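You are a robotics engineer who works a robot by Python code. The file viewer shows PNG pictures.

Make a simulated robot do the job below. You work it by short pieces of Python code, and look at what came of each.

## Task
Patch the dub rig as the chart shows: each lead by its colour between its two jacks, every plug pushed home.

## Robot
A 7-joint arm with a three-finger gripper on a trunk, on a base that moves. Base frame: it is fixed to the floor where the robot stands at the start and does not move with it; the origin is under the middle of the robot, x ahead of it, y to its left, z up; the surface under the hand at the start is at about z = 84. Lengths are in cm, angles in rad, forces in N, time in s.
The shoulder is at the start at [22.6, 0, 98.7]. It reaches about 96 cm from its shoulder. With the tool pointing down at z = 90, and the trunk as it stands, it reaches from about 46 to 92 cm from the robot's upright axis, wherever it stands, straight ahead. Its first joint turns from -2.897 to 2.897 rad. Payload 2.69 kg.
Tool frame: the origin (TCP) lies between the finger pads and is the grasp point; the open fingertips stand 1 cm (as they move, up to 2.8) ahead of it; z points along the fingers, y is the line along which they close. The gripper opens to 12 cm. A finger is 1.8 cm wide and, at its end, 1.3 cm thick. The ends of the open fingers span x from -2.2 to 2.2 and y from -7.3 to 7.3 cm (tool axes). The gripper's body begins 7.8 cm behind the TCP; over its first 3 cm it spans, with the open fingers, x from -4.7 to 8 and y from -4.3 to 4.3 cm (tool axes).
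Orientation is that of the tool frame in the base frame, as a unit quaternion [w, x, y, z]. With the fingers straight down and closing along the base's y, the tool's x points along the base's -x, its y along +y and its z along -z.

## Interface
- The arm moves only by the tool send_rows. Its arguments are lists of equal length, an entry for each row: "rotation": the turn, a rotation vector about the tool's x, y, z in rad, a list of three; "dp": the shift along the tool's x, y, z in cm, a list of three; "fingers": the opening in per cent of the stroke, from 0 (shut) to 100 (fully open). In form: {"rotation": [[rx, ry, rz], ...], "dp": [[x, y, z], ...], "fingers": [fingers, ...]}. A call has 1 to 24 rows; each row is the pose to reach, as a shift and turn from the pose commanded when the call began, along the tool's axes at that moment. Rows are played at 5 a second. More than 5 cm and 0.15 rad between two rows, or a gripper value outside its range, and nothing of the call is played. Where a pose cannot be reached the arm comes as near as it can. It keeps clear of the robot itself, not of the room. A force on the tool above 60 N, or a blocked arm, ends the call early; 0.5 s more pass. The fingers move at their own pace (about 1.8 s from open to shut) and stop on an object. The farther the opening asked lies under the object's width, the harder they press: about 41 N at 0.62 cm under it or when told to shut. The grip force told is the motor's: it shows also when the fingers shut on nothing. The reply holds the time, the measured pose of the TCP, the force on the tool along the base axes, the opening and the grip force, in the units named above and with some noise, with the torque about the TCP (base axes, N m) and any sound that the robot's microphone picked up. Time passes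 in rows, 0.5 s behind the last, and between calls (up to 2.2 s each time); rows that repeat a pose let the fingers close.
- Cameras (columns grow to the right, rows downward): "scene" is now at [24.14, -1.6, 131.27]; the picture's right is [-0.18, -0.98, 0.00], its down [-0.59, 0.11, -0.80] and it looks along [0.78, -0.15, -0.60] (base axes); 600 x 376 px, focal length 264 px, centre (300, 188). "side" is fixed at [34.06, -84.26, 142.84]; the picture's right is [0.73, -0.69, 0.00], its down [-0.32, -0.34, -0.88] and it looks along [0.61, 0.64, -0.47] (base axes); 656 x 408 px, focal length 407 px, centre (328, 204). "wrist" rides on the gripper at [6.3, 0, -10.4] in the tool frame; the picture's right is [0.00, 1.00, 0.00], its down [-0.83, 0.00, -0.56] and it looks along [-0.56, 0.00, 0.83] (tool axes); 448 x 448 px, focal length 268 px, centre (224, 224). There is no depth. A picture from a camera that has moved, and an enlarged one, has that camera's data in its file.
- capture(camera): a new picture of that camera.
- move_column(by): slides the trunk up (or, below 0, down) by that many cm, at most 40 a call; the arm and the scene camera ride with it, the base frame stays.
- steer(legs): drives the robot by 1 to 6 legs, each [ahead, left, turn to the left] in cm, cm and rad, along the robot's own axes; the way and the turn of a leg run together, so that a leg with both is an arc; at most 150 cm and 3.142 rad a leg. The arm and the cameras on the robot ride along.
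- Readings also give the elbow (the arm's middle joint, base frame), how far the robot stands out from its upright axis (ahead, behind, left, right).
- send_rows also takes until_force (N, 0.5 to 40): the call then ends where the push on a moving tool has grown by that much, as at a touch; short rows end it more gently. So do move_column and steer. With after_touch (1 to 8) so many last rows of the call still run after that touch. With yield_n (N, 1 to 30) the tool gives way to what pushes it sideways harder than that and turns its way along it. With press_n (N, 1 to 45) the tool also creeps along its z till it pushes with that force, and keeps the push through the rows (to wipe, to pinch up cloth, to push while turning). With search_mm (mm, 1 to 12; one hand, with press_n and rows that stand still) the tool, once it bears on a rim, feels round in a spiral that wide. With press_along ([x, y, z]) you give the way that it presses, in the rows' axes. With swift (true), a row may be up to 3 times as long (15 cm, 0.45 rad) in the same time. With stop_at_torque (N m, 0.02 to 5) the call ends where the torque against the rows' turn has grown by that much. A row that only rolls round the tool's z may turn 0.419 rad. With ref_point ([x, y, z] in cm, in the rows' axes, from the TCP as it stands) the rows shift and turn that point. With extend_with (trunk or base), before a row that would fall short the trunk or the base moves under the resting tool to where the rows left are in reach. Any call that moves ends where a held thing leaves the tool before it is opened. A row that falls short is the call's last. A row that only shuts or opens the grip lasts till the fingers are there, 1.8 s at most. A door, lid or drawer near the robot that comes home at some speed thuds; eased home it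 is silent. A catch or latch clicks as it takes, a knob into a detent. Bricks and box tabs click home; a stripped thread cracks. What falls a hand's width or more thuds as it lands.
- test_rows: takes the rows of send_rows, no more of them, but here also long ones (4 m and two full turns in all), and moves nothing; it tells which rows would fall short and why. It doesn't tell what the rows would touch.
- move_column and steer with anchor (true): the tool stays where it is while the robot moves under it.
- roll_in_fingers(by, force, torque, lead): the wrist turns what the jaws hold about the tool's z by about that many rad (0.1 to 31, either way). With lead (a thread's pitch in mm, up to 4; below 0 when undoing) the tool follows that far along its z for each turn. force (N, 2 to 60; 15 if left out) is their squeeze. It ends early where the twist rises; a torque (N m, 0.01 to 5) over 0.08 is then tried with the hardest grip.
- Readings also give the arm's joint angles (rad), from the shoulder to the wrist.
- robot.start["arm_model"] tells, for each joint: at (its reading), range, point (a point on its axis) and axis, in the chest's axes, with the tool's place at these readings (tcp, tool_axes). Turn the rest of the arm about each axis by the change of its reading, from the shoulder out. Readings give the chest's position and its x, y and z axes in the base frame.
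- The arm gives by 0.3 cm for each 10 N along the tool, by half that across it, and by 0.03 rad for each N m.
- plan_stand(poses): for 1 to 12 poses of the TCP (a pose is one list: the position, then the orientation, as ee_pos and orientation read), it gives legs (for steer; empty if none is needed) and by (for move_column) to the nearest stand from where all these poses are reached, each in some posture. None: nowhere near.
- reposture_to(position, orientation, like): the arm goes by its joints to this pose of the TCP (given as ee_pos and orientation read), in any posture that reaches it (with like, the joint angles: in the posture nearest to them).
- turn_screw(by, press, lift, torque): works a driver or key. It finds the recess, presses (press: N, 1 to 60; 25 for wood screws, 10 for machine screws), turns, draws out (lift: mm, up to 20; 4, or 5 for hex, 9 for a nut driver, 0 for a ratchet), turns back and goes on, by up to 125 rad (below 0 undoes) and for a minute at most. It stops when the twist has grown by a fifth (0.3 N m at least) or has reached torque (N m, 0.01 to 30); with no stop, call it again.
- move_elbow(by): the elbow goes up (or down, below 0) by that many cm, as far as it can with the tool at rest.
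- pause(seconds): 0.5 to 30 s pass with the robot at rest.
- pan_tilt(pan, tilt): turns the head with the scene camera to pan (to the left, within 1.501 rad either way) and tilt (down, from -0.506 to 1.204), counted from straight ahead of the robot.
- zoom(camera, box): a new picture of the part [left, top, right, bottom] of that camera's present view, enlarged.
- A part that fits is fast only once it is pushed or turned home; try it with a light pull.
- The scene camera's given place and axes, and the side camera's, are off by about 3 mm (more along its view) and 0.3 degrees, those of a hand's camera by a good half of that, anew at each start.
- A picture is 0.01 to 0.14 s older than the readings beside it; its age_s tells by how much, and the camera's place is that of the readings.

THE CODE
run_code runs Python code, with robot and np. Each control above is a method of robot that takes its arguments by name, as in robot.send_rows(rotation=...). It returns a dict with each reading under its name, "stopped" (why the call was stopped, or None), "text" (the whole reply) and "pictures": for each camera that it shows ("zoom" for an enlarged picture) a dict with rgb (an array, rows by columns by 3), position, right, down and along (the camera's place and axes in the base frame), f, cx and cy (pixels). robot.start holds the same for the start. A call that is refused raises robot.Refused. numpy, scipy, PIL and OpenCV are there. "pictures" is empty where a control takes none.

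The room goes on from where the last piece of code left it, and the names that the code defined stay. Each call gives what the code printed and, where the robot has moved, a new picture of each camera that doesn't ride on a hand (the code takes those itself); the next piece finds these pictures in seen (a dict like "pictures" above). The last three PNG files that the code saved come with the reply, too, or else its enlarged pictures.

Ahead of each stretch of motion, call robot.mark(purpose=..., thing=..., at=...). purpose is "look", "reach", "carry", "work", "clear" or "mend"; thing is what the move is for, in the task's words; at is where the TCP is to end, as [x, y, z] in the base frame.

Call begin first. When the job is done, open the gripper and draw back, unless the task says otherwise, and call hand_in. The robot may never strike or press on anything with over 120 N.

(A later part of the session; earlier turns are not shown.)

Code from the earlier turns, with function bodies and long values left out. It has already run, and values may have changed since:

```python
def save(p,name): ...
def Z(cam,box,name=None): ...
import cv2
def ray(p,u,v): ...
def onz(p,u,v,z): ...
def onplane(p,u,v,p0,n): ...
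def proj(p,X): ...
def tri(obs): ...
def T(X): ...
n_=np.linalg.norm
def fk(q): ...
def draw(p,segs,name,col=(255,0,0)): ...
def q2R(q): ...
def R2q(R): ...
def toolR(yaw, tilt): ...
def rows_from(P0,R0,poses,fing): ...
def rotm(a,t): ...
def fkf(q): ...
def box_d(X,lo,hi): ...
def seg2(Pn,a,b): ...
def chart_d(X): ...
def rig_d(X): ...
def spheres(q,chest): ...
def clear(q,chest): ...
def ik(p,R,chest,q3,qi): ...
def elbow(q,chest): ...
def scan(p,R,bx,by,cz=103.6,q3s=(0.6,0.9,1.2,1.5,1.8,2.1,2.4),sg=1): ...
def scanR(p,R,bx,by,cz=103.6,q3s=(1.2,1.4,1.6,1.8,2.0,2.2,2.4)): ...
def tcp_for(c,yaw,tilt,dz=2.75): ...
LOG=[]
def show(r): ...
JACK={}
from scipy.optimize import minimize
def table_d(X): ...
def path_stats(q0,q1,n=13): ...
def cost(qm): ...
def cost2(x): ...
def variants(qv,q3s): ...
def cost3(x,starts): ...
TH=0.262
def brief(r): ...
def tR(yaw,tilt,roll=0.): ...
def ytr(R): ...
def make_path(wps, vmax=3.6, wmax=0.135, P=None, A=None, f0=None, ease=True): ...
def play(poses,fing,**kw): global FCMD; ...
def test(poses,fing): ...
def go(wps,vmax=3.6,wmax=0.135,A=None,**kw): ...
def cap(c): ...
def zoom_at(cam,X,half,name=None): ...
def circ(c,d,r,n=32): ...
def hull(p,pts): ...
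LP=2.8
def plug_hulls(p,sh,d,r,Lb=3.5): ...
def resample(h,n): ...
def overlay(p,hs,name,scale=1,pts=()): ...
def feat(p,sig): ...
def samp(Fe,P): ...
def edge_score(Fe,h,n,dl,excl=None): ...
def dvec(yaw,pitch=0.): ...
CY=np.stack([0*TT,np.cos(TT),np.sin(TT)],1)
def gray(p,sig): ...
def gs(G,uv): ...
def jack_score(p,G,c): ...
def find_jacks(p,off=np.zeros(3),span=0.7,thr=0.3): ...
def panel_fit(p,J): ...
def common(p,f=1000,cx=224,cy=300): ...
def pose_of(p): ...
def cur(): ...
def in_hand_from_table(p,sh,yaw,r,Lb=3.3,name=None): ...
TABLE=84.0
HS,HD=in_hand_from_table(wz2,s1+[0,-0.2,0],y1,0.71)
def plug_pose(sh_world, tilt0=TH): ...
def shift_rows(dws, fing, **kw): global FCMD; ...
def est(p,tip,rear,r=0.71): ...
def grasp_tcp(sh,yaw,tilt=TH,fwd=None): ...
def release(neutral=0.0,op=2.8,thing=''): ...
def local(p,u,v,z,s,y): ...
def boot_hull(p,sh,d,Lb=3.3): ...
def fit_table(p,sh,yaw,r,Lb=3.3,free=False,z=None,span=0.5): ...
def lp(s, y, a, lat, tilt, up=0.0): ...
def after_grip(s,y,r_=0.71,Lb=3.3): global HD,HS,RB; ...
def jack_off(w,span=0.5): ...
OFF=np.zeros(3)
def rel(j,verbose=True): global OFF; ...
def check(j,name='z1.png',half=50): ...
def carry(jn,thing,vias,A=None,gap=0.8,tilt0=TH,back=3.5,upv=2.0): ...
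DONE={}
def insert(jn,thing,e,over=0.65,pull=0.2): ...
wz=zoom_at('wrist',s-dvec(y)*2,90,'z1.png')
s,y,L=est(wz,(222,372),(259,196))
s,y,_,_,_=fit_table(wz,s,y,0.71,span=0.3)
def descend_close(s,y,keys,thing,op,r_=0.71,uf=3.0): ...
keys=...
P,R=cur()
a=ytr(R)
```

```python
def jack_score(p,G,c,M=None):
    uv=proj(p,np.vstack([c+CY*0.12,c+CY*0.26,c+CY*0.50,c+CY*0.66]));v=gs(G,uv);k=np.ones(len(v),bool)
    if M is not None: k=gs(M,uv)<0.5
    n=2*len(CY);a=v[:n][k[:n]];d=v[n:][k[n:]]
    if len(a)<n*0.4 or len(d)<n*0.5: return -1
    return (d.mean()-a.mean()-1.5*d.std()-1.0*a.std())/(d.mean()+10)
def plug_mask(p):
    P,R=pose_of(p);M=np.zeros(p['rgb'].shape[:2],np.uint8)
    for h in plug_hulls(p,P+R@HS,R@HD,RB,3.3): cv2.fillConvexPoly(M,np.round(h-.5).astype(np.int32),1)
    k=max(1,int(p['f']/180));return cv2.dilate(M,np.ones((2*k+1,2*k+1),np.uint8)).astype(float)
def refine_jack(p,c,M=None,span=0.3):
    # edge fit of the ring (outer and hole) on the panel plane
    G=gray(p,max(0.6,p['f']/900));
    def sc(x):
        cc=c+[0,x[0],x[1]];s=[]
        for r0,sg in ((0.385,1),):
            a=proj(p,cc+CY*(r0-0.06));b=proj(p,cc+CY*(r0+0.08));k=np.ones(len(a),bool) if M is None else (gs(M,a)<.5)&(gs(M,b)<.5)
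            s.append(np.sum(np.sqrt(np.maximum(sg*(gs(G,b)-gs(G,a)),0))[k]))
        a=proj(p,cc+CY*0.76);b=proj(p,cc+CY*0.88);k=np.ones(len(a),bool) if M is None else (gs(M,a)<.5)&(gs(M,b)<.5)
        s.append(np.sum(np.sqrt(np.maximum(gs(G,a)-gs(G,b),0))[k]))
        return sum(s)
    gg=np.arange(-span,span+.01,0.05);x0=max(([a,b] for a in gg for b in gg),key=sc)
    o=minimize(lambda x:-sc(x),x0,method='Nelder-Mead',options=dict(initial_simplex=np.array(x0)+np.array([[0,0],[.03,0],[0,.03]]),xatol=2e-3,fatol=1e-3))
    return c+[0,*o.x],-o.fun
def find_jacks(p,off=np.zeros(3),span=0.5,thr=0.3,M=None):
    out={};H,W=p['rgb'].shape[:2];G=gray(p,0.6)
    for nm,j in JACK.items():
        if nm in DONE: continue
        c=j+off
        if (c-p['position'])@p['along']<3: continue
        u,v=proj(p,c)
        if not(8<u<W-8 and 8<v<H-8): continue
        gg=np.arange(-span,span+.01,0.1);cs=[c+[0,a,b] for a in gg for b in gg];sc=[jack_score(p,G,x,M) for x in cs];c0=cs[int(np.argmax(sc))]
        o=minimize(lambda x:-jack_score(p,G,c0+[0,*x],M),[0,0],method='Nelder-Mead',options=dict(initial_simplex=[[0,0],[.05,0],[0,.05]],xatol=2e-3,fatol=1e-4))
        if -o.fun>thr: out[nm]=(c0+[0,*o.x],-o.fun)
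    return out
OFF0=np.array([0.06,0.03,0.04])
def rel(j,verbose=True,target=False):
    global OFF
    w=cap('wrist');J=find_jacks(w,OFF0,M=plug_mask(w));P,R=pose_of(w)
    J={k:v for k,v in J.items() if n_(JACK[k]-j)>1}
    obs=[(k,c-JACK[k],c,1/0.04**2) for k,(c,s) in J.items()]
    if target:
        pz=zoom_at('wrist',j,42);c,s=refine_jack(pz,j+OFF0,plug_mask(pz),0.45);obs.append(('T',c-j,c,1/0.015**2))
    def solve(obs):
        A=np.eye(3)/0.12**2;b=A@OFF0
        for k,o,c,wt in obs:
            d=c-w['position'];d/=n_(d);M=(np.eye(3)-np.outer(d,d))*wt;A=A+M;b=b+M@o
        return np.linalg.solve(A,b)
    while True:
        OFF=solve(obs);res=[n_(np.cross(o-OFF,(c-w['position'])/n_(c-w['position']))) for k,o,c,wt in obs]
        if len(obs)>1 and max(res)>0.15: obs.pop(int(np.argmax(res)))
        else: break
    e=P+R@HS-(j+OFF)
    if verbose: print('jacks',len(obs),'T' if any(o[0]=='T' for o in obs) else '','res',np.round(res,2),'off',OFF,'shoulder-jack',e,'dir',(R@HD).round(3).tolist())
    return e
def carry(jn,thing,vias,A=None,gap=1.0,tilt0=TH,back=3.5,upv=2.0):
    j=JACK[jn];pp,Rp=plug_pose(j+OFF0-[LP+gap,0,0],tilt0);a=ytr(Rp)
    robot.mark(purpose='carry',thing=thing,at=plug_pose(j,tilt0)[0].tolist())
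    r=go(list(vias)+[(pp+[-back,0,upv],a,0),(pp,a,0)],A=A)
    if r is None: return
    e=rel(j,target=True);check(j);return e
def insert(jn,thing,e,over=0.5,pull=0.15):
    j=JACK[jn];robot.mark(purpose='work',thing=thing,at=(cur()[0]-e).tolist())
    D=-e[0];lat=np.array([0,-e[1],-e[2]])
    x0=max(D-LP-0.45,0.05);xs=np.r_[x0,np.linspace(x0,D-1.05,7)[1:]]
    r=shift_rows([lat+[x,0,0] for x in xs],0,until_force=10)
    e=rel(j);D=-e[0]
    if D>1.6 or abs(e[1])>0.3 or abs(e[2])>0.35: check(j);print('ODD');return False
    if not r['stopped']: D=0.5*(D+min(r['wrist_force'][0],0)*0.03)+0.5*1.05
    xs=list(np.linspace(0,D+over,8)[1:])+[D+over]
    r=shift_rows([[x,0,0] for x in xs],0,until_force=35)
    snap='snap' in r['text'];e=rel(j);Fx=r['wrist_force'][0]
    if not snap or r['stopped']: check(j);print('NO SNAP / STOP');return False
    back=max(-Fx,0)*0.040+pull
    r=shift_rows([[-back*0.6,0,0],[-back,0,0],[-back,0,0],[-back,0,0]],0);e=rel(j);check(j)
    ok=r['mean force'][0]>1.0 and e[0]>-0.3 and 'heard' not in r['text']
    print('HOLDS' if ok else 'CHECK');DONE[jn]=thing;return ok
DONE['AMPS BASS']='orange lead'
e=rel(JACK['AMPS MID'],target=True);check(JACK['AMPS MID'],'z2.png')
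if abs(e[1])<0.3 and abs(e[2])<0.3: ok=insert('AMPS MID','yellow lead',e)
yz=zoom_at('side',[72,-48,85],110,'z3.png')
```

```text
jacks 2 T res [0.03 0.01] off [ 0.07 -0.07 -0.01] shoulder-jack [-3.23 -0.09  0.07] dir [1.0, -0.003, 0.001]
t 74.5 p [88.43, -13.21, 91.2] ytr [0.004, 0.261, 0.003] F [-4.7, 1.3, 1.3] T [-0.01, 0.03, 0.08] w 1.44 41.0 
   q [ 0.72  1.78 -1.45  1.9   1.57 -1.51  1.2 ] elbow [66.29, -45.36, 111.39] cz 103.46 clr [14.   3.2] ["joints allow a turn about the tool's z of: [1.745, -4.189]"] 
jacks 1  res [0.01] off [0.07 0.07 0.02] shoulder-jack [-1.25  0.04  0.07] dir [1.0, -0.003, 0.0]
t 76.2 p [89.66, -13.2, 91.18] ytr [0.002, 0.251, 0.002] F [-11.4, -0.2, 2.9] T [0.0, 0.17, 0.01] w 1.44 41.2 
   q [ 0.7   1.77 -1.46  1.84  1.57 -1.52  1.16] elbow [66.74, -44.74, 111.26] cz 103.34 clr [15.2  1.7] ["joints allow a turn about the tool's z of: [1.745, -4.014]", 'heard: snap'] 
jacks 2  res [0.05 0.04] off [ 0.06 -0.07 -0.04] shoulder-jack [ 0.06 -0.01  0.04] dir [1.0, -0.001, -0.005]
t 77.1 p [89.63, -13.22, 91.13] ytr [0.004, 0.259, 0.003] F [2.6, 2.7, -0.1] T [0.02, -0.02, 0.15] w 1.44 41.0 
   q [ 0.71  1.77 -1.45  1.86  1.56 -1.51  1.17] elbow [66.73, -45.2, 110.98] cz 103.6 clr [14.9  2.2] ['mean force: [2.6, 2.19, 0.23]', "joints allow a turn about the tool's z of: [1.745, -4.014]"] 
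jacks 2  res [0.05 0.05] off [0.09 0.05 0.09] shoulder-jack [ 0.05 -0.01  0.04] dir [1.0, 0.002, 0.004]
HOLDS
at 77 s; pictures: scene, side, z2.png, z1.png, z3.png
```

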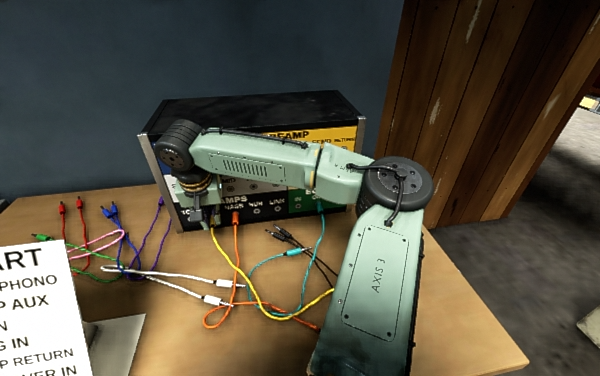

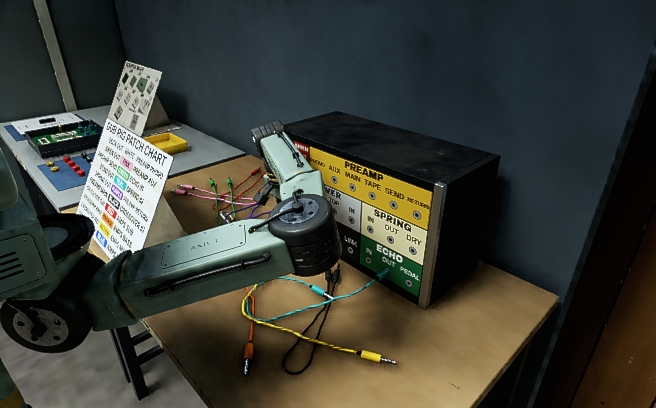

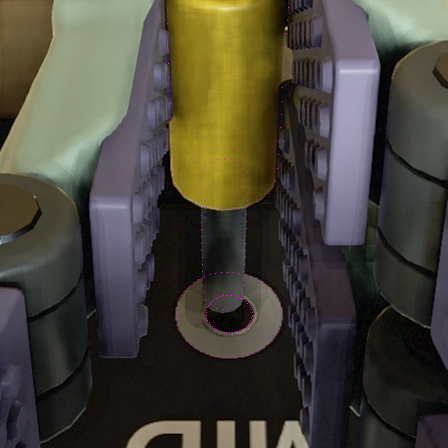

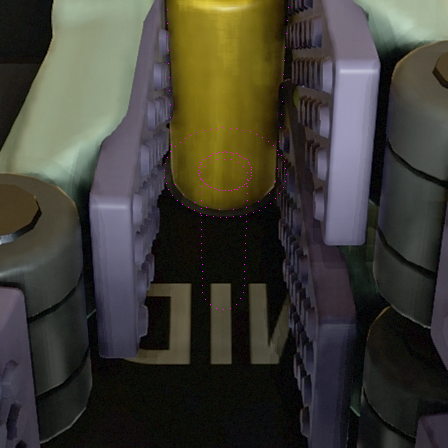

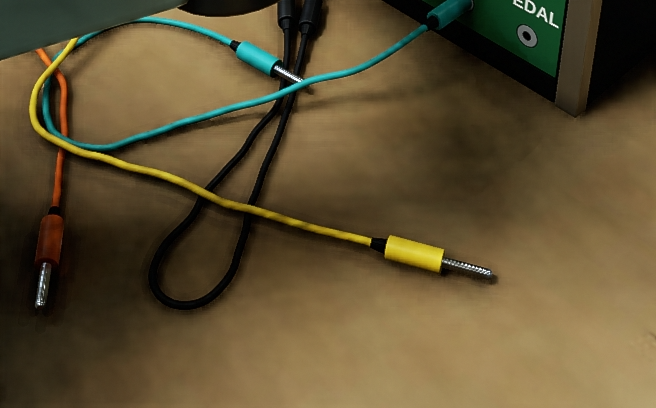

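```python
def plan_hover(s,y,thing,vias,op=2.6,up=3.5,tilt=TH,a=-3.15,A=None,half=90):
    pl,Rl=lp(s,y,a,0,tilt,up)
    robot.mark(purpose='reach',thing=thing,at=lp(s,y,-3.15,0,tilt,0)[0].tolist())
    r=go(list(vias)+[(pl,(y,tilt,0),op)],A=A)
    if r is None: return None
    return zoom_at('wrist',np.array(s)-dvec(y)*2,half,'z1.png')
def refit(wz,s,y,r_=0.71,span=0.6):
    s,y,_,_,sc=fit_table(wz,s,y,r_,span=span);overlay(wz,plug_hulls(wz,s,dvec(y),r_,3.3),'z1.png',1);print('plug',s,round(y,3),'score',round(sc,1));return s,y
s,y,L=est(yz,(495,276),(387,246));s,y,_,_,_=fit_table(yz,s,y,0.71,span=0.2);print(s,y,L)
release(0.1,2.8,'yellow lead');P,R=cur()
wz=plan_hover(s,y,'yellow lead',[(P+[-1.8,0,3.0],(0,TH,0),2.8),(P+[-8,-7,6.5],(-0.2,TH,0),2.8),([75,-45,96],(y*0.85,TH,0),2.8)],op=2.8)
s,y=refit(wz,s,y)
```

```text
[ 75.74 -53.75  84.71] -1.1028427236989178 6.56204380398669
t 77.8 p [89.69, -13.47, 91.13] ytr [0.007, 0.261, 0.007] F [-0.6, 0.7, -0.6] T [-0.01, -0.02, 0.0] w 2.8 0.0 
   q [ 0.71  1.77 -1.45  1.86  1.56 -1.51  1.17] elbow [66.91, -45.16, 111.22] cz 103.6 clr [14.9  2.3] ["joints allow a turn about the tool's z of: [1.745, -4.014]"] 
t 81.3 p [74.25, -50.85, 90.99] ytr [-1.101, 0.26, -0.005] F [-0.4, -0.4, 1.0] T [-0.01, -0.03, 0.0] w 2.8 0.0 
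   q [ 1.63  1.75 -1.38  2.13  1.56 -1.66  1.61] elbow [39.35, -60.47, 110.27] cz 103.62 clr [25.5 15.1] ["joints allow a turn about the tool's z of: [1.396, -4.538]"] 
plug [ 76.08 -53.71  84.71] -1.094 score 9.6
at 81 s; pictures: scene, side, z1.png
```

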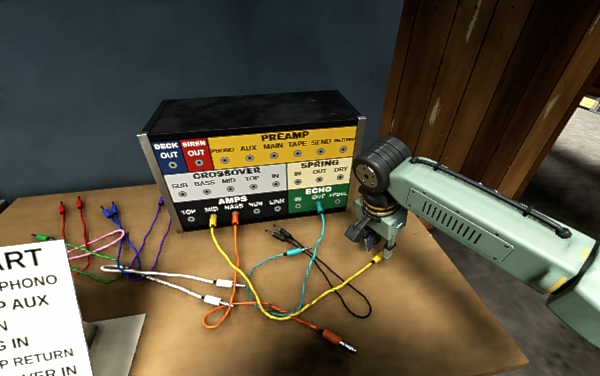

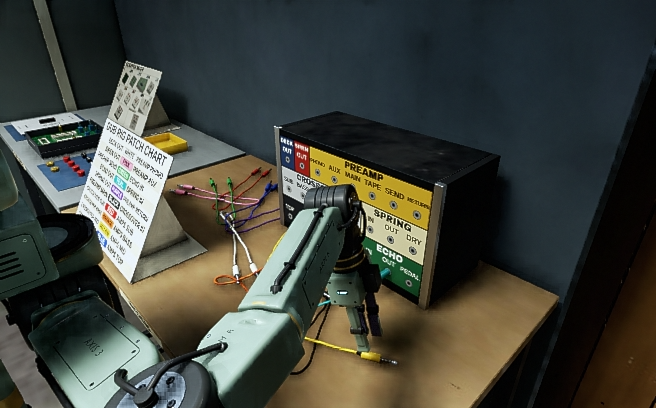

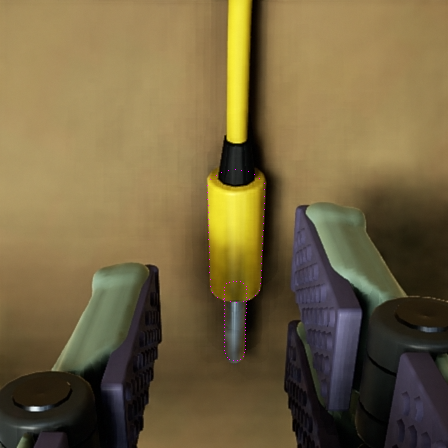

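```python
STD=[(-3.12,0,TH,2.4),(-3.12,0,TH,1.3),(-3.12,0,TH,0.6),(-3.12,0,TH,0.25),(-3.12,0,TH,0.05),(-3.12,0,TH,-0.06)]
def grip_ok(): 
    w_=LOG[-1]['width'];ok=abs(w_-2*RB)<0.15 and abs(HD[1])<0.08 and -2.75<HS[0]<-2.0
    if not ok: print('GRIP ODD',w_)
    return ok
wg=descend_close(s,y,STD,'yellow lead',2.8)
if wg is not None and grip_ok():
    overlay(wg,plug_hulls(wg,pose_of(wg)[0]+pose_of(wg)[1]@HS,pose_of(wg)[1]@HD,RB,3.3),'z2.png')
    P,R=cur();a=ytr(R)
    e=carry('CROSSOVER MID','yellow lead',[(P+[0,0.8,4.5],(a[0]+0.03,TH,0),0),([77,-36,99],(-0.5,TH,0),0)],upv=1.0)
```

```text
t 83.6 p [74.74, -51.07, 87.32] ytr [-1.101, 0.264, 0.002] F [-0.9, -0.1, 2.1] T [0.01, 0.03, 0.02] w 2.8 0.1 
   q [ 1.62  1.69 -1.45  2.14  1.47 -1.62  1.62] elbow [39.23, -60.75, 108.28] cz 103.63 clr [25.5 14.7] ["joints allow a turn about the tool's z of: [1.396, -4.538]"] 
off target [ 0.12 -0.12  0.16]
t 84.7 p [74.85, -51.13, 87.26] ytr [-1.1, 0.271, -0.001] F [0.2, -0.9, 1.1] T [-0.01, 0.01, 0.0] w 1.46 40.7 
   q [ 1.62  1.69 -1.46  2.15  1.46 -1.62  1.63] elbow [39.18, -60.79, 108.3] cz 103.62 clr [25.5 14.7] ['mean force: [0.42, 0.2, 1.87]', "joints allow a turn about the tool's z of: [1.396, -4.538]"] 
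HS [-2.13 -0.08  3.18] HD [-0.963, -0.011, 0.268] P [ 74.89 -51.09  87.2 ]
t 88.2 p [85.92, -18.84, 99.13] ytr [0.003, 0.275, 0.006] F [1.0, 0.4, -1.1] T [0.01, -0.02, -0.03] w 1.46 41.2 
   q [ 0.9   1.86 -1.27  1.94  1.71 -1.6   1.1 ] elbow [61.6, -49.66, 114.85] cz 103.6 clr [18.2  6.8] ["joints allow a turn about the tool's z of: [1.92, -4.014]"] 
jacks 8 T res [0.08 0.02 0.04 0.07 0.03 0.07 0.09 0.02] off [ 0.08 -0.   -0.12] shoulder-jack [-3.97 -0.04  0.1 ] dir [1.0, -0.001, 0.001]
at 88 s; pictures: scene, side, z2.png, z1.png
```

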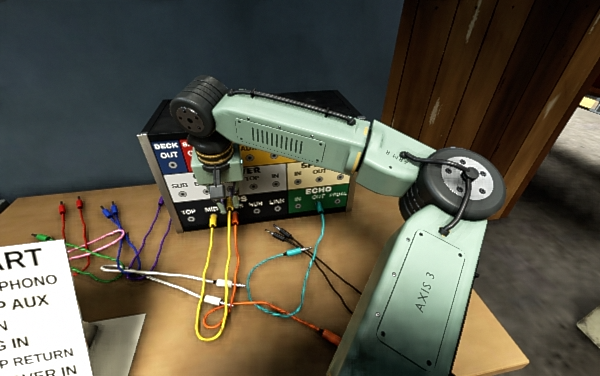

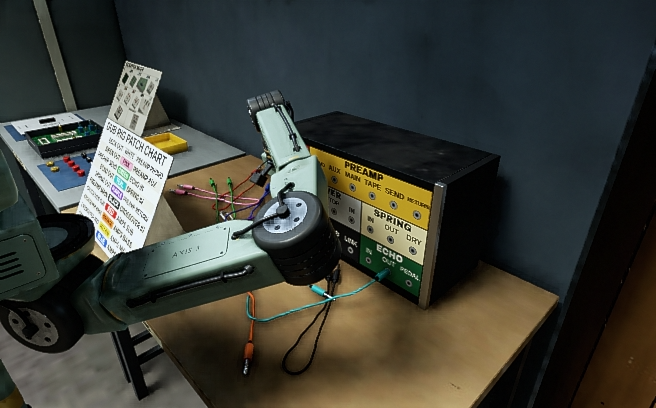

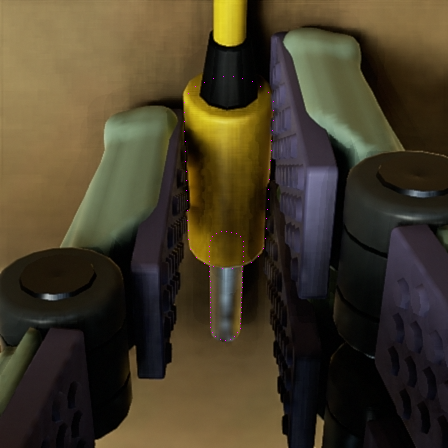

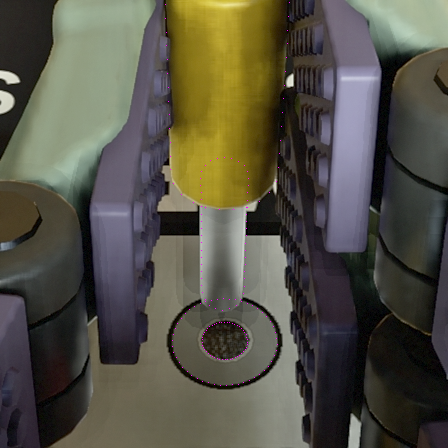

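```python
def after_grip(s,y,r_=0.71,Lb=3.3,tilt=TH):
    global HS,HD,RB
    wz=zoom_at('wrist',s-dvec(y)*0.5,70);P,R=pose_of(wz)
    zz=np.mean([P[2],LOG[-1]['ee_pos'][2]-0.02,LOG[-2]['ee_pos'][2]-0.02])
    wz=dict(wz,position=np.array(wz['position'])+[0,0,zz-P[2]]);P,R=pose_of(wz)
    y0,t0,_=ytr(R);s0=P+dvec(y0)*(2.2*np.cos(t0)+2.8*np.sin(t0)+0.3)
    HS,HD=in_hand_from_table(wz,s0,y0,r_,Lb,'z2.png');RB=r_;print('HS',HS,'HD',HD.round(3).tolist(),'P',P);return wz
wg2=dict(wg,position=np.array(wg['position'])+[0,0,0.07]);P,R=pose_of(wg2)
HS,HD=in_hand_from_table(wg2,P+R@HS,ytr(R)[0],0.71);print(HS,HD)
e=rel(JACK['CROSSOVER MID'],target=True)
ok=insert('CROSSOVER MID','yellow lead',e)
kz=zoom_at('scene',[78,-36,85],70,'z2.png')
```

```text
[-2.19 -0.08  3.26] [-0.96 -0.01  0.27]
jacks 8 T res [0.08 0.01 0.04 0.07 0.04 0.07 0.09 0.02] off [ 0.08 -0.   -0.12] shoulder-jack [-3.9  -0.04  0.03] dir [1.0, -0.001, 0.001]
t 90.0 p [88.8, -18.9, 99.17] ytr [0.005, 0.269, 0.007] F [-4.9, 1.5, -0.2] T [0.05, 0.12, 0.07] w 1.46 41.2 
   q [ 0.85  1.86 -1.3   1.85  1.7  -1.6   1.04] elbow [62.66, -48.3, 114.78] cz 103.35 clr [19.8  3.9] ["joints allow a turn about the tool's z of: [1.92, -4.014]"] 
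jacks 8  res [0.1  0.1  0.02 0.04 0.07 0.04 0.07 0.1 ] off [ 0.12  0.15 -0.02] shoulder-jack [-1.18  0.01  0.05] dir [1.0, 0.001, -0.002]
t 91.8 p [89.67, -18.9, 99.24] ytr [0.015, 0.257, 0.004] F [-20.2, 0.7, -0.2] T [-0.04, 0.37, 0.06] w 1.46 41.0 
   q [ 0.82  1.86 -1.32  1.79  1.7  -1.61  1.01] elbow [63.46, -47.77, 114.35] cz 103.45 clr [20.7  2.7] ["joints allow a turn about the tool's z of: [1.92, -4.014]"] 
jacks 8  res [0.05 0.04 0.02 0.01 0.02 0.02 0.03 0.05] off [0.02 0.2  0.08] shoulder-jack [-0.14 -0.01  0.09] dir [1.0, 0.005, -0.014]
NO SNAP / STOP
at 92 s; pictures: scene, side, z1.png, z2.png
```

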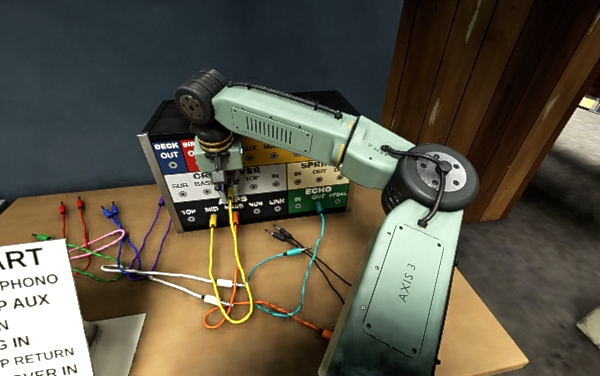

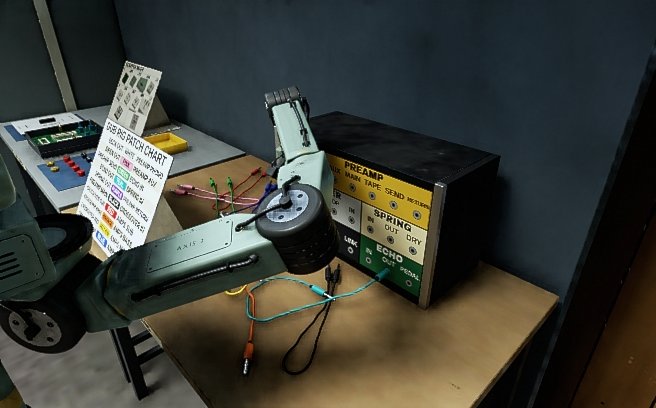

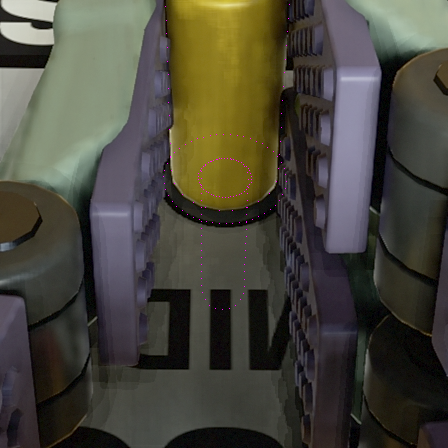

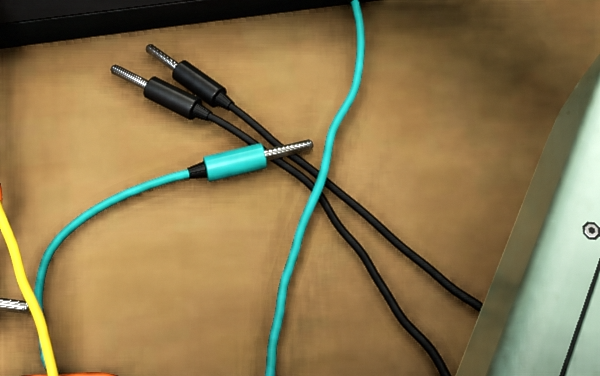

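```python
j=JACK['CROSSOVER MID']
r=shift_rows([[0.15,0,0],[0.3,0,0],[0.42,0,0],[0.42,0,0]],0,until_force=18);e=rel(j);check(j)
```

```text
t 92.8 p [89.69, -18.9, 99.26] ytr [0.016, 0.249, 0.0] F [-28.9, -2.4, 0.2] T [-0.02, 0.53, 0.06] w 1.46 40.4 
   q [ 0.82  1.86 -1.32  1.78  1.7  -1.62  1.  ] elbow [63.67, -47.63, 114.6] cz 103.46 clr [20.8  2.6] ["joints allow a turn about the tool's z of: [2.094, -4.014]"] 
jacks 8  res [0.05 0.03 0.01 0.01 0.02 0.02 0.03 0.05] off [0.08 0.16 0.02] shoulder-jack [-0.12 -0.01  0.09] dir [1.0, 0.007, -0.023]
at 93 s; pictures: scene, side, z1.png
```

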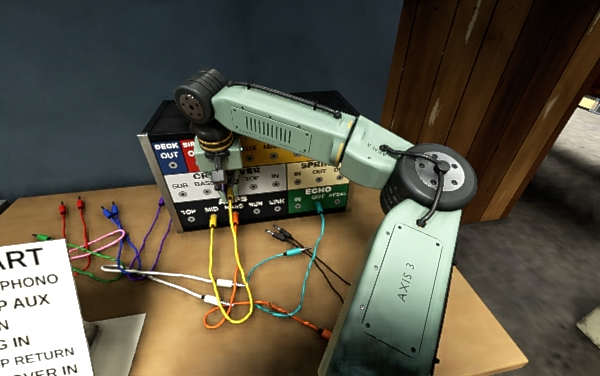

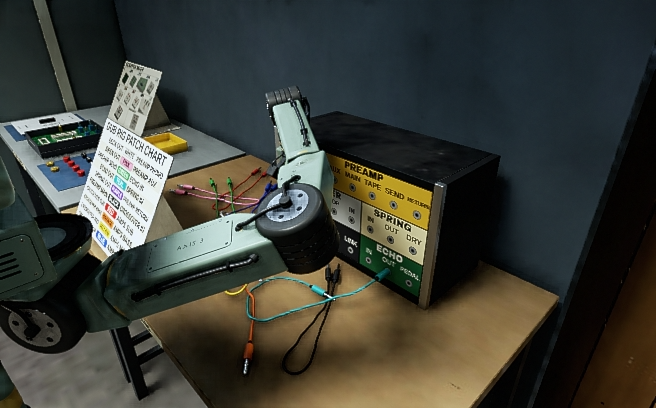

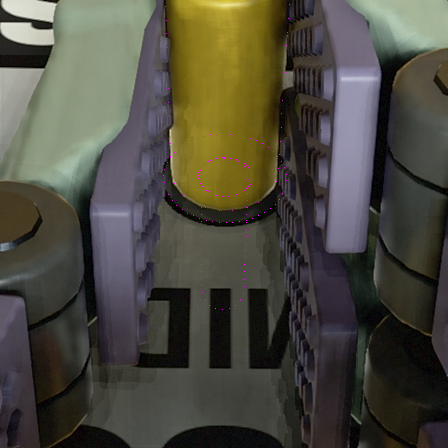

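```python
robot.mark(purpose='mend',thing='yellow lead',at=cur()[0].tolist())
r=shift_rows([[-0.6,0,0],[-1.12,0,0],[-1.12,0,0],[-1.12,0,0]],[0,0,16,16])
e=rel(j);check(j,'z2.png')
r=shift_rows([[-0.5,0,0],[-0.5,0,0],[-0.5,0,0],[-0.5,0,0]],[16,16,0,0])
e=rel(j);check(j,'z3.png')
robot.mark(purpose='work',thing='yellow lead',at=(cur()[0]+[0.2,0,0]).tolist())
r=shift_rows([[0.2,0,0],[0.4,0,0],[0.6,0,0],[0.8,0,0],[0.8,0,0]],0,until_force=25);e=rel(j);check(j)
```

```text
t 93.9 p [89.72, -18.91, 99.16] ytr [0.004, 0.271, 0.001] F [-1.3, -0.4, 0.3] T [-0.02, 0.0, -0.01] w 1.89 0.1 
   q [ 0.83  1.87 -1.32  1.81  1.69 -1.59  1.02] elbow [62.75, -48.12, 114.81] cz 103.44 clr [20.5  2.9] ['mean force: [-1.65, -0.84, 0.18]', "joints allow a turn about the tool's z of: [1.92, -4.014]"] 
jacks 8  res [0.06 0.04 0.02 0.01 0.03 0.02 0.04 0.06] off [ 0.07  0.04 -0.1 ] shoulder-jack [-0.15 -0.08 -0.01] dir [1.0, -0.003, -0.001]
t 95.5 p [89.18, -18.97, 99.18] ytr [0.004, 0.269, 0.003] F [-2.1, 0.6, -0.4] T [0.05, 0.1, 0.02] w 1.43 40.5 
   q [ 0.84  1.87 -1.31  1.83  1.7  -1.59  1.03] elbow [62.67, -48.1, 114.98] cz 103.44 clr [20.2  3.4] ['mean force: [-1.26, 0.43, 0.06]', "joints allow a turn about the tool's z of: [1.92, -4.014]"] 
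jacks 8  res [0.05 0.04 0.01 0.01 0.03 0.03 0.04 0.06] off [0.18 0.06 0.02] shoulder-jack [-0.67 -0.09  0.02] dir [1.0, -0.002, -0.003]
t 96.7 p [89.48, -18.86, 99.14] ytr [0.004, 0.253, 0.001] F [-17.9, -0.2, 1.1] T [-0.01, 0.32, -0.04] w 1.43 40.4 
   q [ 0.83  1.86 -1.32  1.81  1.7  -1.61  1.02] elbow [63.05, -47.76, 114.81] cz 103.38 clr [20.4  3. ] ["joints allow a turn about the tool's z of: [1.92, -4.014]", 'heard: snap'] 
jacks 8  res [0.07 0.05 0.01 0.02 0.04 0.02 0.05 0.07] off [ 0.08  0.06 -0.09] shoulder-jack [-0.51 -0.05  0.03] dir [1.0, -0.002, -0.015]
at 97 s; pictures: scene, side, z2.png, z3.png, z1.png
```

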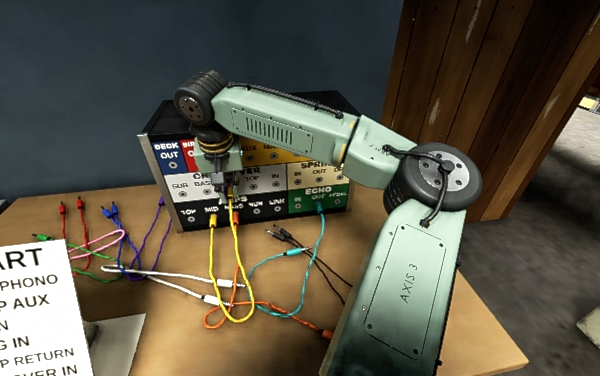

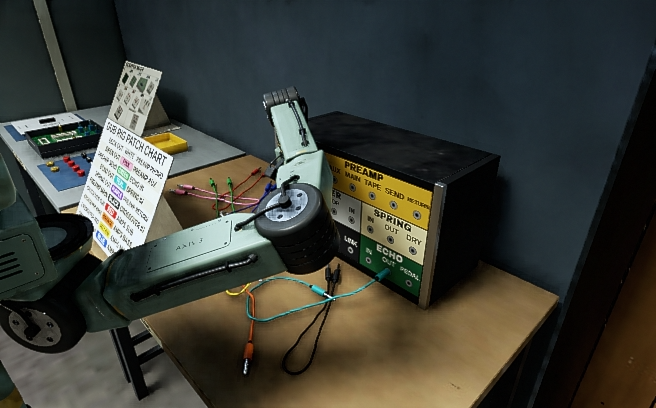

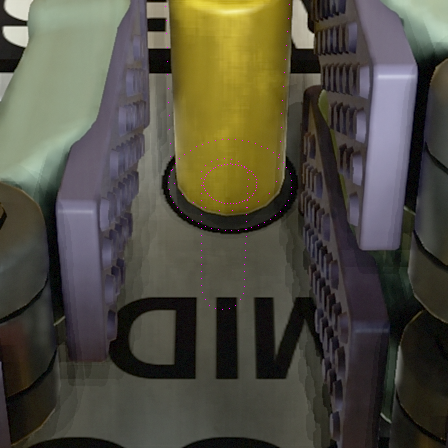

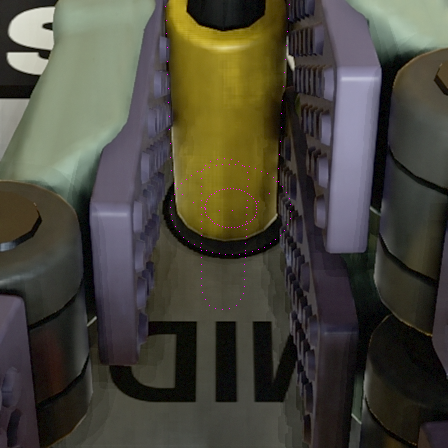

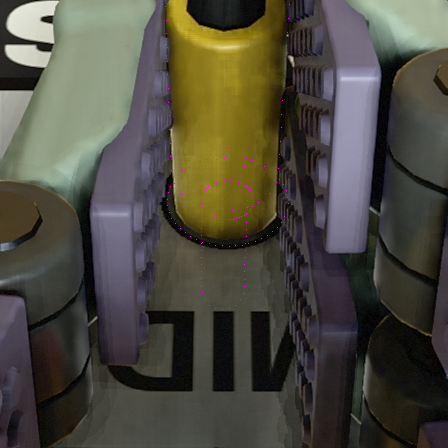

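```python
back=17.9*0.04+0.18
r=shift_rows([[-back*0.6,0,0],[-back,0,0],[-back,0,0],[-back,0,0]],0);e=rel(j);DONE['CROSSOVER MID']='yellow lead'
FW=-3.38
STD=[(FW,0,TH,2.4),(FW,0,TH,1.3),(FW,0,TH,0.6),(FW,0,TH,0.25),(FW,0,TH,0.05),(FW,0,TH,-0.04)]
kz=zoom_at('scene',[82,-31,85],40,'z1.png')
kd=zoom_at('side',[80,-34,85],55,'z2.png')
```

```text
t 97.6 p [89.27, -18.8, 99.2] ytr [0.005, 0.275, 0.003] F [4.2, 0.2, 0.4] T [0.03, -0.03, 0.0] w 1.43 40.8 
   q [ 0.84  1.86 -1.31  1.83  1.69 -1.6   1.04] elbow [62.99, -48.15, 114.5] cz 103.51 clr [20.1  3.4] ['mean force: [4.02, 0.09, 0.11]', "joints allow a turn about the tool's z of: [1.92, -4.014]"] 
jacks 8  res [0.06 0.05 0.   0.02 0.03 0.02 0.04 0.06] off [0.09 0.12 0.07] shoulder-jack [-0.52 -0.04 -0.  ] dir [1.0, -0.004, 0.004]
at 98 s; pictures: scene, side, z1.png, z2.png
```

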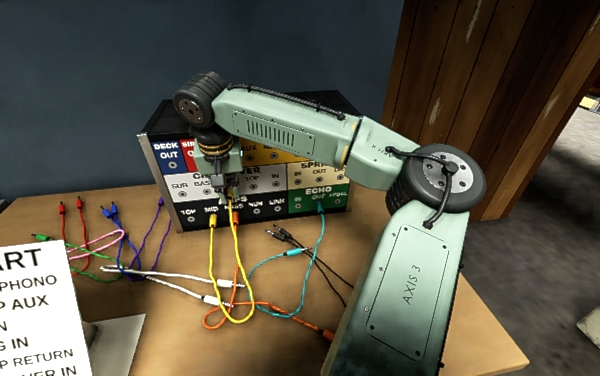

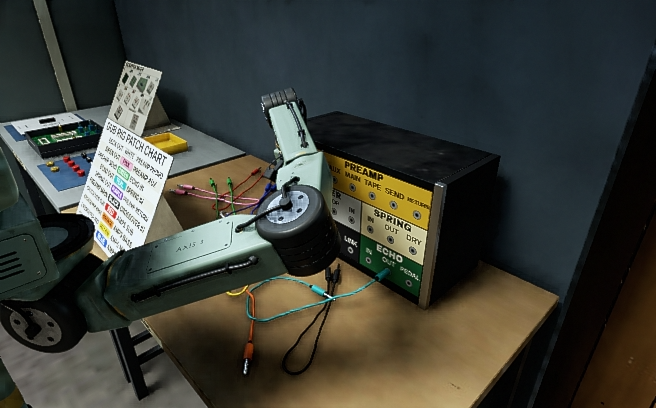

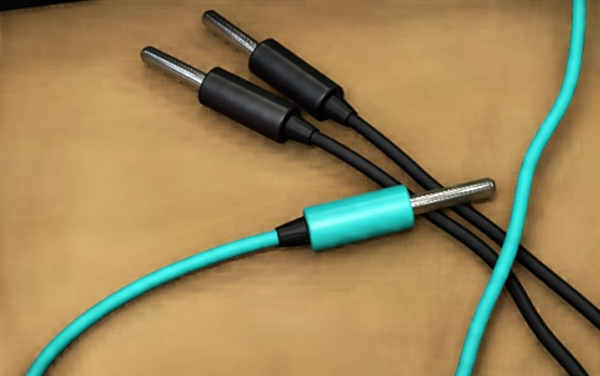

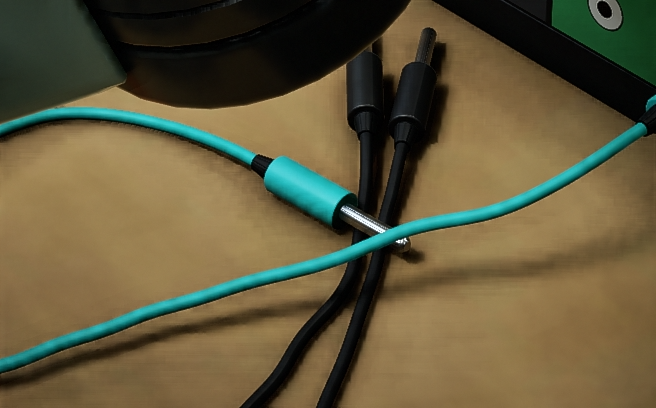

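```python
K=[]
for tip,rear in [((143,51),(291,123)),((206,14),(333,104))]:
    s,y,L=est(kz,tip,rear,0.6);s,y,r_,_,_=fit_table(kz,s,y,0.6,span=0.2,free=True);print(s,y,r_,L);K.append((s,y))
s,y=K[0];f=dvec(y);l=np.array([-f[1],f[0],0])
for a in (2.8,0,-3.3,-4.3): d=K[1][0]+dvec(K[1][1])*a-s;print(d@f,d@l)
release(0.15,2.8,'yellow lead');P,R=cur()
wz=plan_hover(s,y,'black lead',[(P+[-1.8,0,2.5],(0,TH,0),2.8),(P+[-5.5,-6,2.0],(0.3,0.22,0),2.8),([82.5,-29.5,95],(y,0.2,0),2.8)],op=2.8,a=-1.5,tilt=0.2,half=100)
s,y=refit(wz,s,y,0.6)
```

```text
[ 87.48 -28.53  84.6 ] 0.821802271526281 0.7107296634569408 6.4219288938993095
[ 88.62 -30.49  84.6 ] 0.6430673204794426 0.6925089395492365 6.471795609689504
2.097527480124326 -2.6672775779499975
-0.6578668025116408 -2.1694800817559887
-3.9052957784754616 -1.5827901755273366
-4.8893651651311645 -1.4050053554580453
t 98.3 p [89.31, -18.86, 99.33] ytr [0.01, 0.275, 0.003] F [1.0, -0.1, 0.6] T [0.0, 0.02, 0.0] w 2.81 0.1 
   q [ 0.84  1.86 -1.31  1.83  1.69 -1.6   1.03] elbow [62.99, -48.15, 114.5] cz 103.51 clr [20.1  3.5] ["joints allow a turn about the tool's z of: [1.92, -4.014]"] 
t 100.9 p [86.35, -29.69, 90.61] ytr [0.808, 0.204, 0.002] F [0.6, -0.2, -0.1] T [0.01, -0.02, 0.01] w 2.81 0.1 
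   q [ 1.11  1.57 -1.29  1.9   1.67 -1.63 -0.  ] elbow [56.74, -55.78, 104.08] cz 102.96 clr [25.3  2.7] ["joints allow a turn about the tool's z of: [2.967, -2.967]"] 
plug [ 87.31 -27.85  84.6 ] 0.795 score 7.1
at 101 s; pictures: scene, side, z1.png
```

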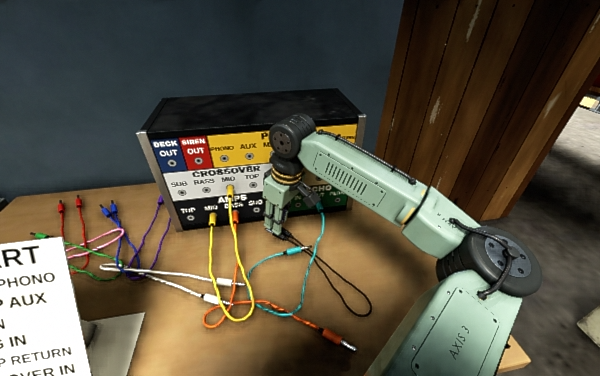

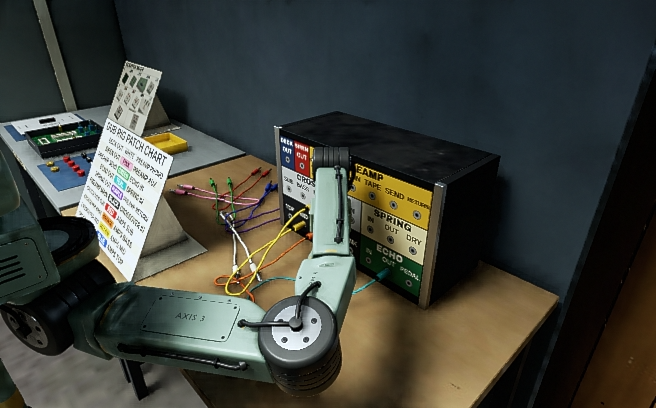

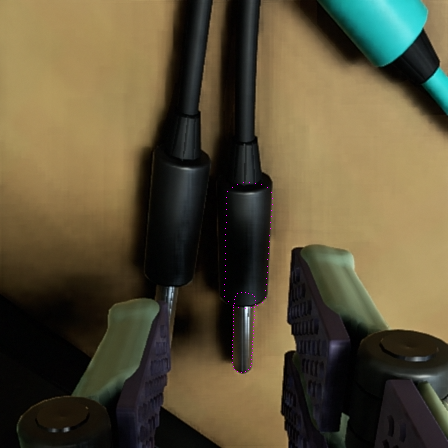

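```python
s,y=refit(wz,s,y,0.71,0.3)
s2,y2,L=est(wz,(165,352),(182,160));s2,y2,_,_,_=fit_table(wz,s2,y2,0.71,span=0.3)
overlay(wz,list(plug_hulls(wz,s,dvec(y),0.71,3.3))+list(plug_hulls(wz,s2,dvec(y2),0.71,3.3)),'z1.png',1)
f=dvec(y);l=np.array([-f[1],f[0],0])
for a in (2.8,0,-3.3,-4.3): d=s2+dvec(y2)*a-s;print(round(d@f,2),round(d@l,2))
def hand_pts(op):
    h=op/2;pts=[]
    for x in (-2.7,2.7):
        for y_ in (-4.3,4.3):
            for z in (-7.8,-14.2): pts.append((x,y_,z))
    for y_ in (-1.8,1.8):
        for z in (-8.2,-12.3): pts.append((-4.7,y_,z))
        for x,z in ((8.6,-12),(7.4,-9.1),(6.5,-13.2)): pts.append((x,y_,z))
    for x in (-2.4,2.4): pts+= [(x,h,3.0),(x,h+1.3,3.0),(x,h+2.0,-1.8)]
    for x in (-1.2,1.2): pts+= [(x,-h,3.0),(x,-h-1.3,3.0),(x,-h-2.0,-1.8)]
    for t in np.linspace(0,2*np.pi,12,endpoint=False): pts+=[(3.9*np.cos(t),3.9*np.sin(t),z) for z in (-14,-18)]
    return np.array(pts)
def hand_clear(p,R,op):
    X=p+hand_pts(op)@R.T;lo=np.array([92.65,-51.8,80]);hi=np.array([114,-3.4,112.7])
    ins=np.minimum(X-lo,hi-X).min(1);d=np.where(ins>0,-ins,box_d(X,lo,hi));return round(float(d.min()),1),round(float(chart_d(X).min()),1)
for k in [(0.0,0.9,TH,0.1),(0,-0.6,TH,0.1),(-1.5,0,TH,0.1)]: print(k,hand_clear(*lp(s,y,*k),2.8))
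```

```text
plug [ 87.25 -28.    84.71] 0.824 score 7.1
2.09 -2.57
-0.69 -2.29
-3.97 -1.95
-4.97 -1.85
(0.0, 0.9, 0.262, 0.1) (2.6, 26.9)
(0, -0.6, 0.262, 0.1) (1.5, 28.4)
(-1.5, 0, 0.262, 0.1) (2.9, 28.2)
at 101 s; pictures: z1.png
```

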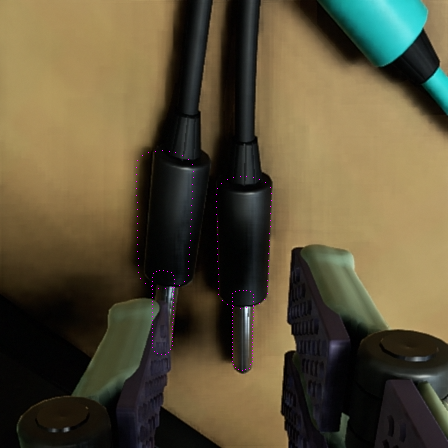

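```python
def bright(p,g=0.5): return dict(p,rgb=(np.asarray(p['rgb']).astype(float)/255)**g*255)
print(n_(onz(wz,224,200,84.65)-onz(wz,271,200,84.65)), n_(onz(wz,154,175,84.65)-onz(wz,208,175,84.65)))
wb=zoom_at('wrist',s-dvec(y)*1.5-l*1.0,60)
save(bright(wb),'z1.png')
```

```text
1.2238989445308 1.3633421638493775
at 101 s; pictures: z1.png
```

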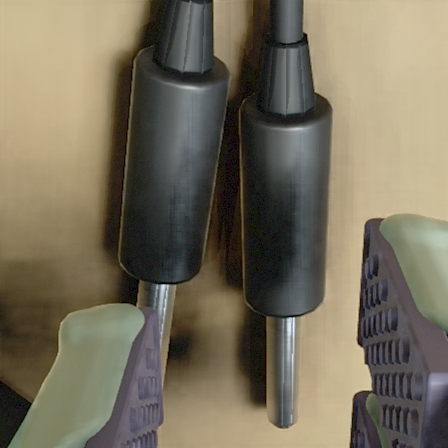

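```python
def manual(p,tip,mid):
    # tip: pixel of the pin's very end; mid: a pixel on the axis at the barrel's rear
    a=onz(p,*tip,TABLE+0.71);b=onz(p,*mid,TABLE+0.71);y=np.arctan2(*(a-b)[[1,0]]);return a-dvec(y)*(LP+0.12),y
s,y=manual(wb,(284,428),(286,106));print(s,y)
b2=onz(wb,182,62,84.71);a2=onz(wb,156,310,84.71);y2=np.arctan2(*(a2-b2)[[1,0]]);s2=b2+dvec(y2)*3.3
overlay(bright(wb),list(plug_hulls(wb,s,dvec(y),0.71,3.3))+list(plug_hulls(wb,s2,dvec(y2),0.71,3.3)),'z2.png',1)
f=dvec(y);l=np.array([-f[1],f[0],0])
for a in (2.8,0,-3.3,-4.3): d=s2+dvec(y2)*a-s;print(round(d@f,2),round(d@l,2))
print(fit_table(bright(wb),s,y,0.71,span=0.1))
```

```text
[ 87.28 -27.93  84.71] 0.8277396573570543
1.77 -2.58
-0.98 -2.1
-4.23 -1.53
-5.22 -1.36
(array([ 87.26, -28.01,  84.71]), np.float64(0.8265947296058219), np.float64(0.71), np.float64(3.3), np.float64(7.95388058300896))
at 101 s; pictures: z2.png
```

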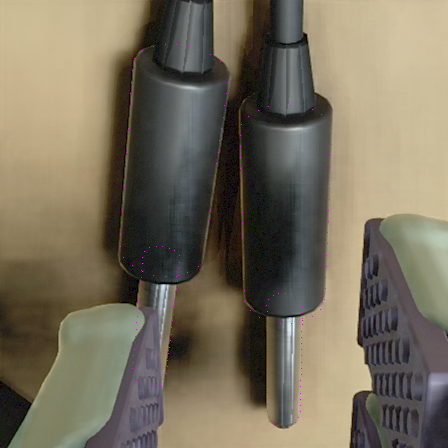

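```python
keys=[(-0.3,0.6,0.24,2.6),(0.7,0.92,TH,1.6),(0.7,0.92,TH,0.8),(0.7,0.92,TH,0.35),(0.7,0.92,TH,0.15),(0.6,0.3,TH,0.14),(0.1,-0.2,TH,0.14),(-0.2,-0.45,TH,0.14),(-0.4,0.1,TH,0.14),(-0.9,0.4,TH,0.14),(-1.6,0.35,TH,0.14),(-2.3,0.3,TH,0.14),(-2.9,0.2,TH,0.12),(FW,0.1,TH,0.1)]
poses=[lp(s,y,*k) for k in keys];print([hand_clear(*p_,2.8)[0] for p_ in poses]);t=test(poses,[23.3]*len(poses));print(t)
robot.mark(purpose='reach',thing='black lead',at=poses[-1][0].tolist())
r=play(poses,[2.8/12*100]*len(poses),until_force=5)
wb=bright(zoom_at('wrist',s-dvec(y)*1.0,80));save(wb,'z1.png')
save(bright(zoom_at('scene',s,40)),'z2.png')
```

```text
[2.4, 2.1, 2.1, 2.1, 2.1, 1.7, 1.6, 1.7, 2.2, 2.8, 3.2, 3.6, 4.0, 4.2]
every row is in reach
t 105.6 p [85.0, -30.33, 87.18] ytr [0.83, 0.264, -0.002] F [-0.3, 1.3, 2.0] T [0.01, 0.01, 0.04] w 2.81 0.2 
   q [ 1.2   1.49 -1.33  2.    1.6  -1.57 -0.03] elbow [53.85, -57.06, 100.78] cz 103.09 clr [25.3  5.2] ["joints allow a turn about the tool's z of: [2.967, -2.967]"]
at 106 s; pictures: scene, side, z1.png, z2.png
```

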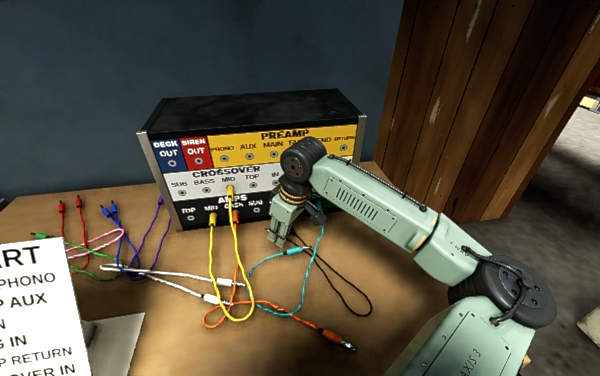

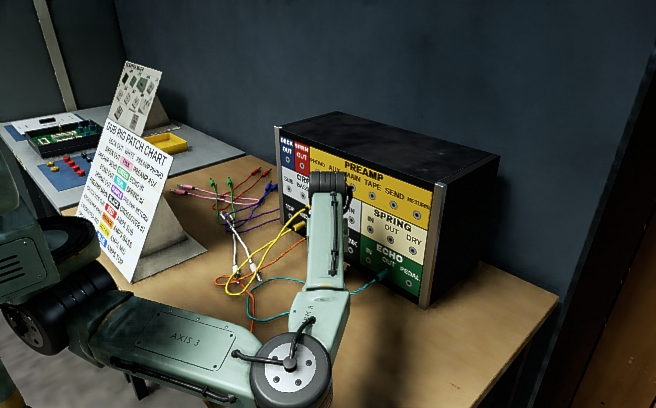

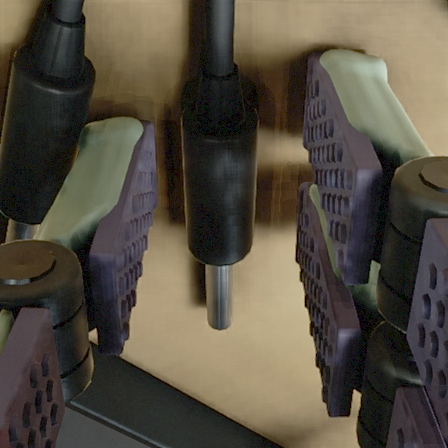

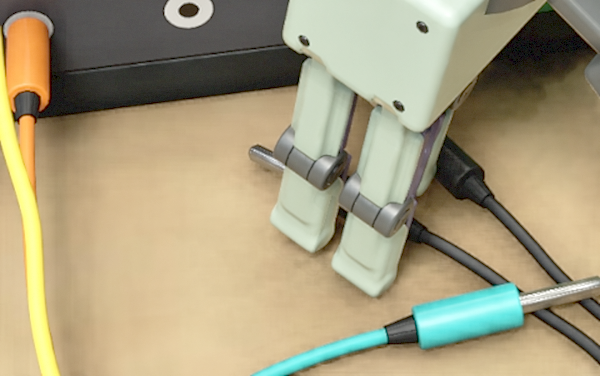

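```python
P,R=pose_of(wb);print(P)
wb['position']=np.array(wb['position'])+[0,0,87.28-P[2]];P,R=pose_of(wb)
s,y=manual(wb,(219,330),(220,95));s,y,_,_,_=fit_table(wb,s,y,0.71,span=0.1);fw=(s-P)@dvec(y);print(s,y,'forward',fw)
overlay(wb,plug_hulls(wb,s,dvec(y),0.71,3.3),'z1.png',1)
def after_grip(s,y,r_=0.71,Lb=3.3,dark=False,touch=None):
    global HS,HD,RB
    wz=zoom_at('wrist',s-dvec(y)*0.5,70);P,R=pose_of(wz)
    if dark: wz=bright(wz)
    y0,t0,_=ytr(R);zc=TABLE+2.2*np.sin(t0)+2.8*np.cos(t0)
    zz=np.mean([P[2],LOG[-1]['ee_pos'][2]-0.02,LOG[-2]['ee_pos'][2]-0.02])
    if LOG[-1].get('mean force',[0,0,0])[2]>0.8: zz=zc
    zz=max(zz,zc)
    wz=dict(wz,position=np.array(wz['position'])+[0,0,zz-P[2]]);P,R=pose_of(wz)
    s0=P+dvec(y0)*((s-P)@dvec(y0))
    HS,HD=in_hand_from_table(wz,s0,y0,r_,Lb,'z2.png');RB=r_;print('HS',HS,'HD',HD.round(3).tolist(),'P',P,'forward',round(float((R@HS)@dvec(y0)),2));return wz
d=min(fw-3.35,0)
r=shift_rows([dvec(y)*d]*3,[23,0,0] if d<-0.08 else [0,0,0])
wg=after_grip(s,y,dark=True)
```

```text
[ 84.79 -30.45  87.34]
[ 87.09 -28.31  84.71] 0.8321329541818366 forward 3.1249775344269737
t 106.9 p [84.83, -30.39, 87.26] ytr [0.826, 0.263, 0.001] F [0.3, -0.3, 0.9] T [0.0, 0.02, 0.04] w 1.44 40.7 
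   q [ 1.2   1.48 -1.33  2.    1.6  -1.57 -0.03] elbow [53.89, -57.54, 100.83] cz 103.08 clr [25.2  5.3] ['mean force: [-0.3, -0.45, 0.73]', "joints allow a turn about the tool's z of: [2.967, -2.967]"] 
HS [-2.71 -0.05  3.38] HD [-0.966, -0.008, 0.258] P [ 84.64 -30.6   87.27] forward 3.49
at 107 s; pictures: scene, side, z1.png, z2.png
```

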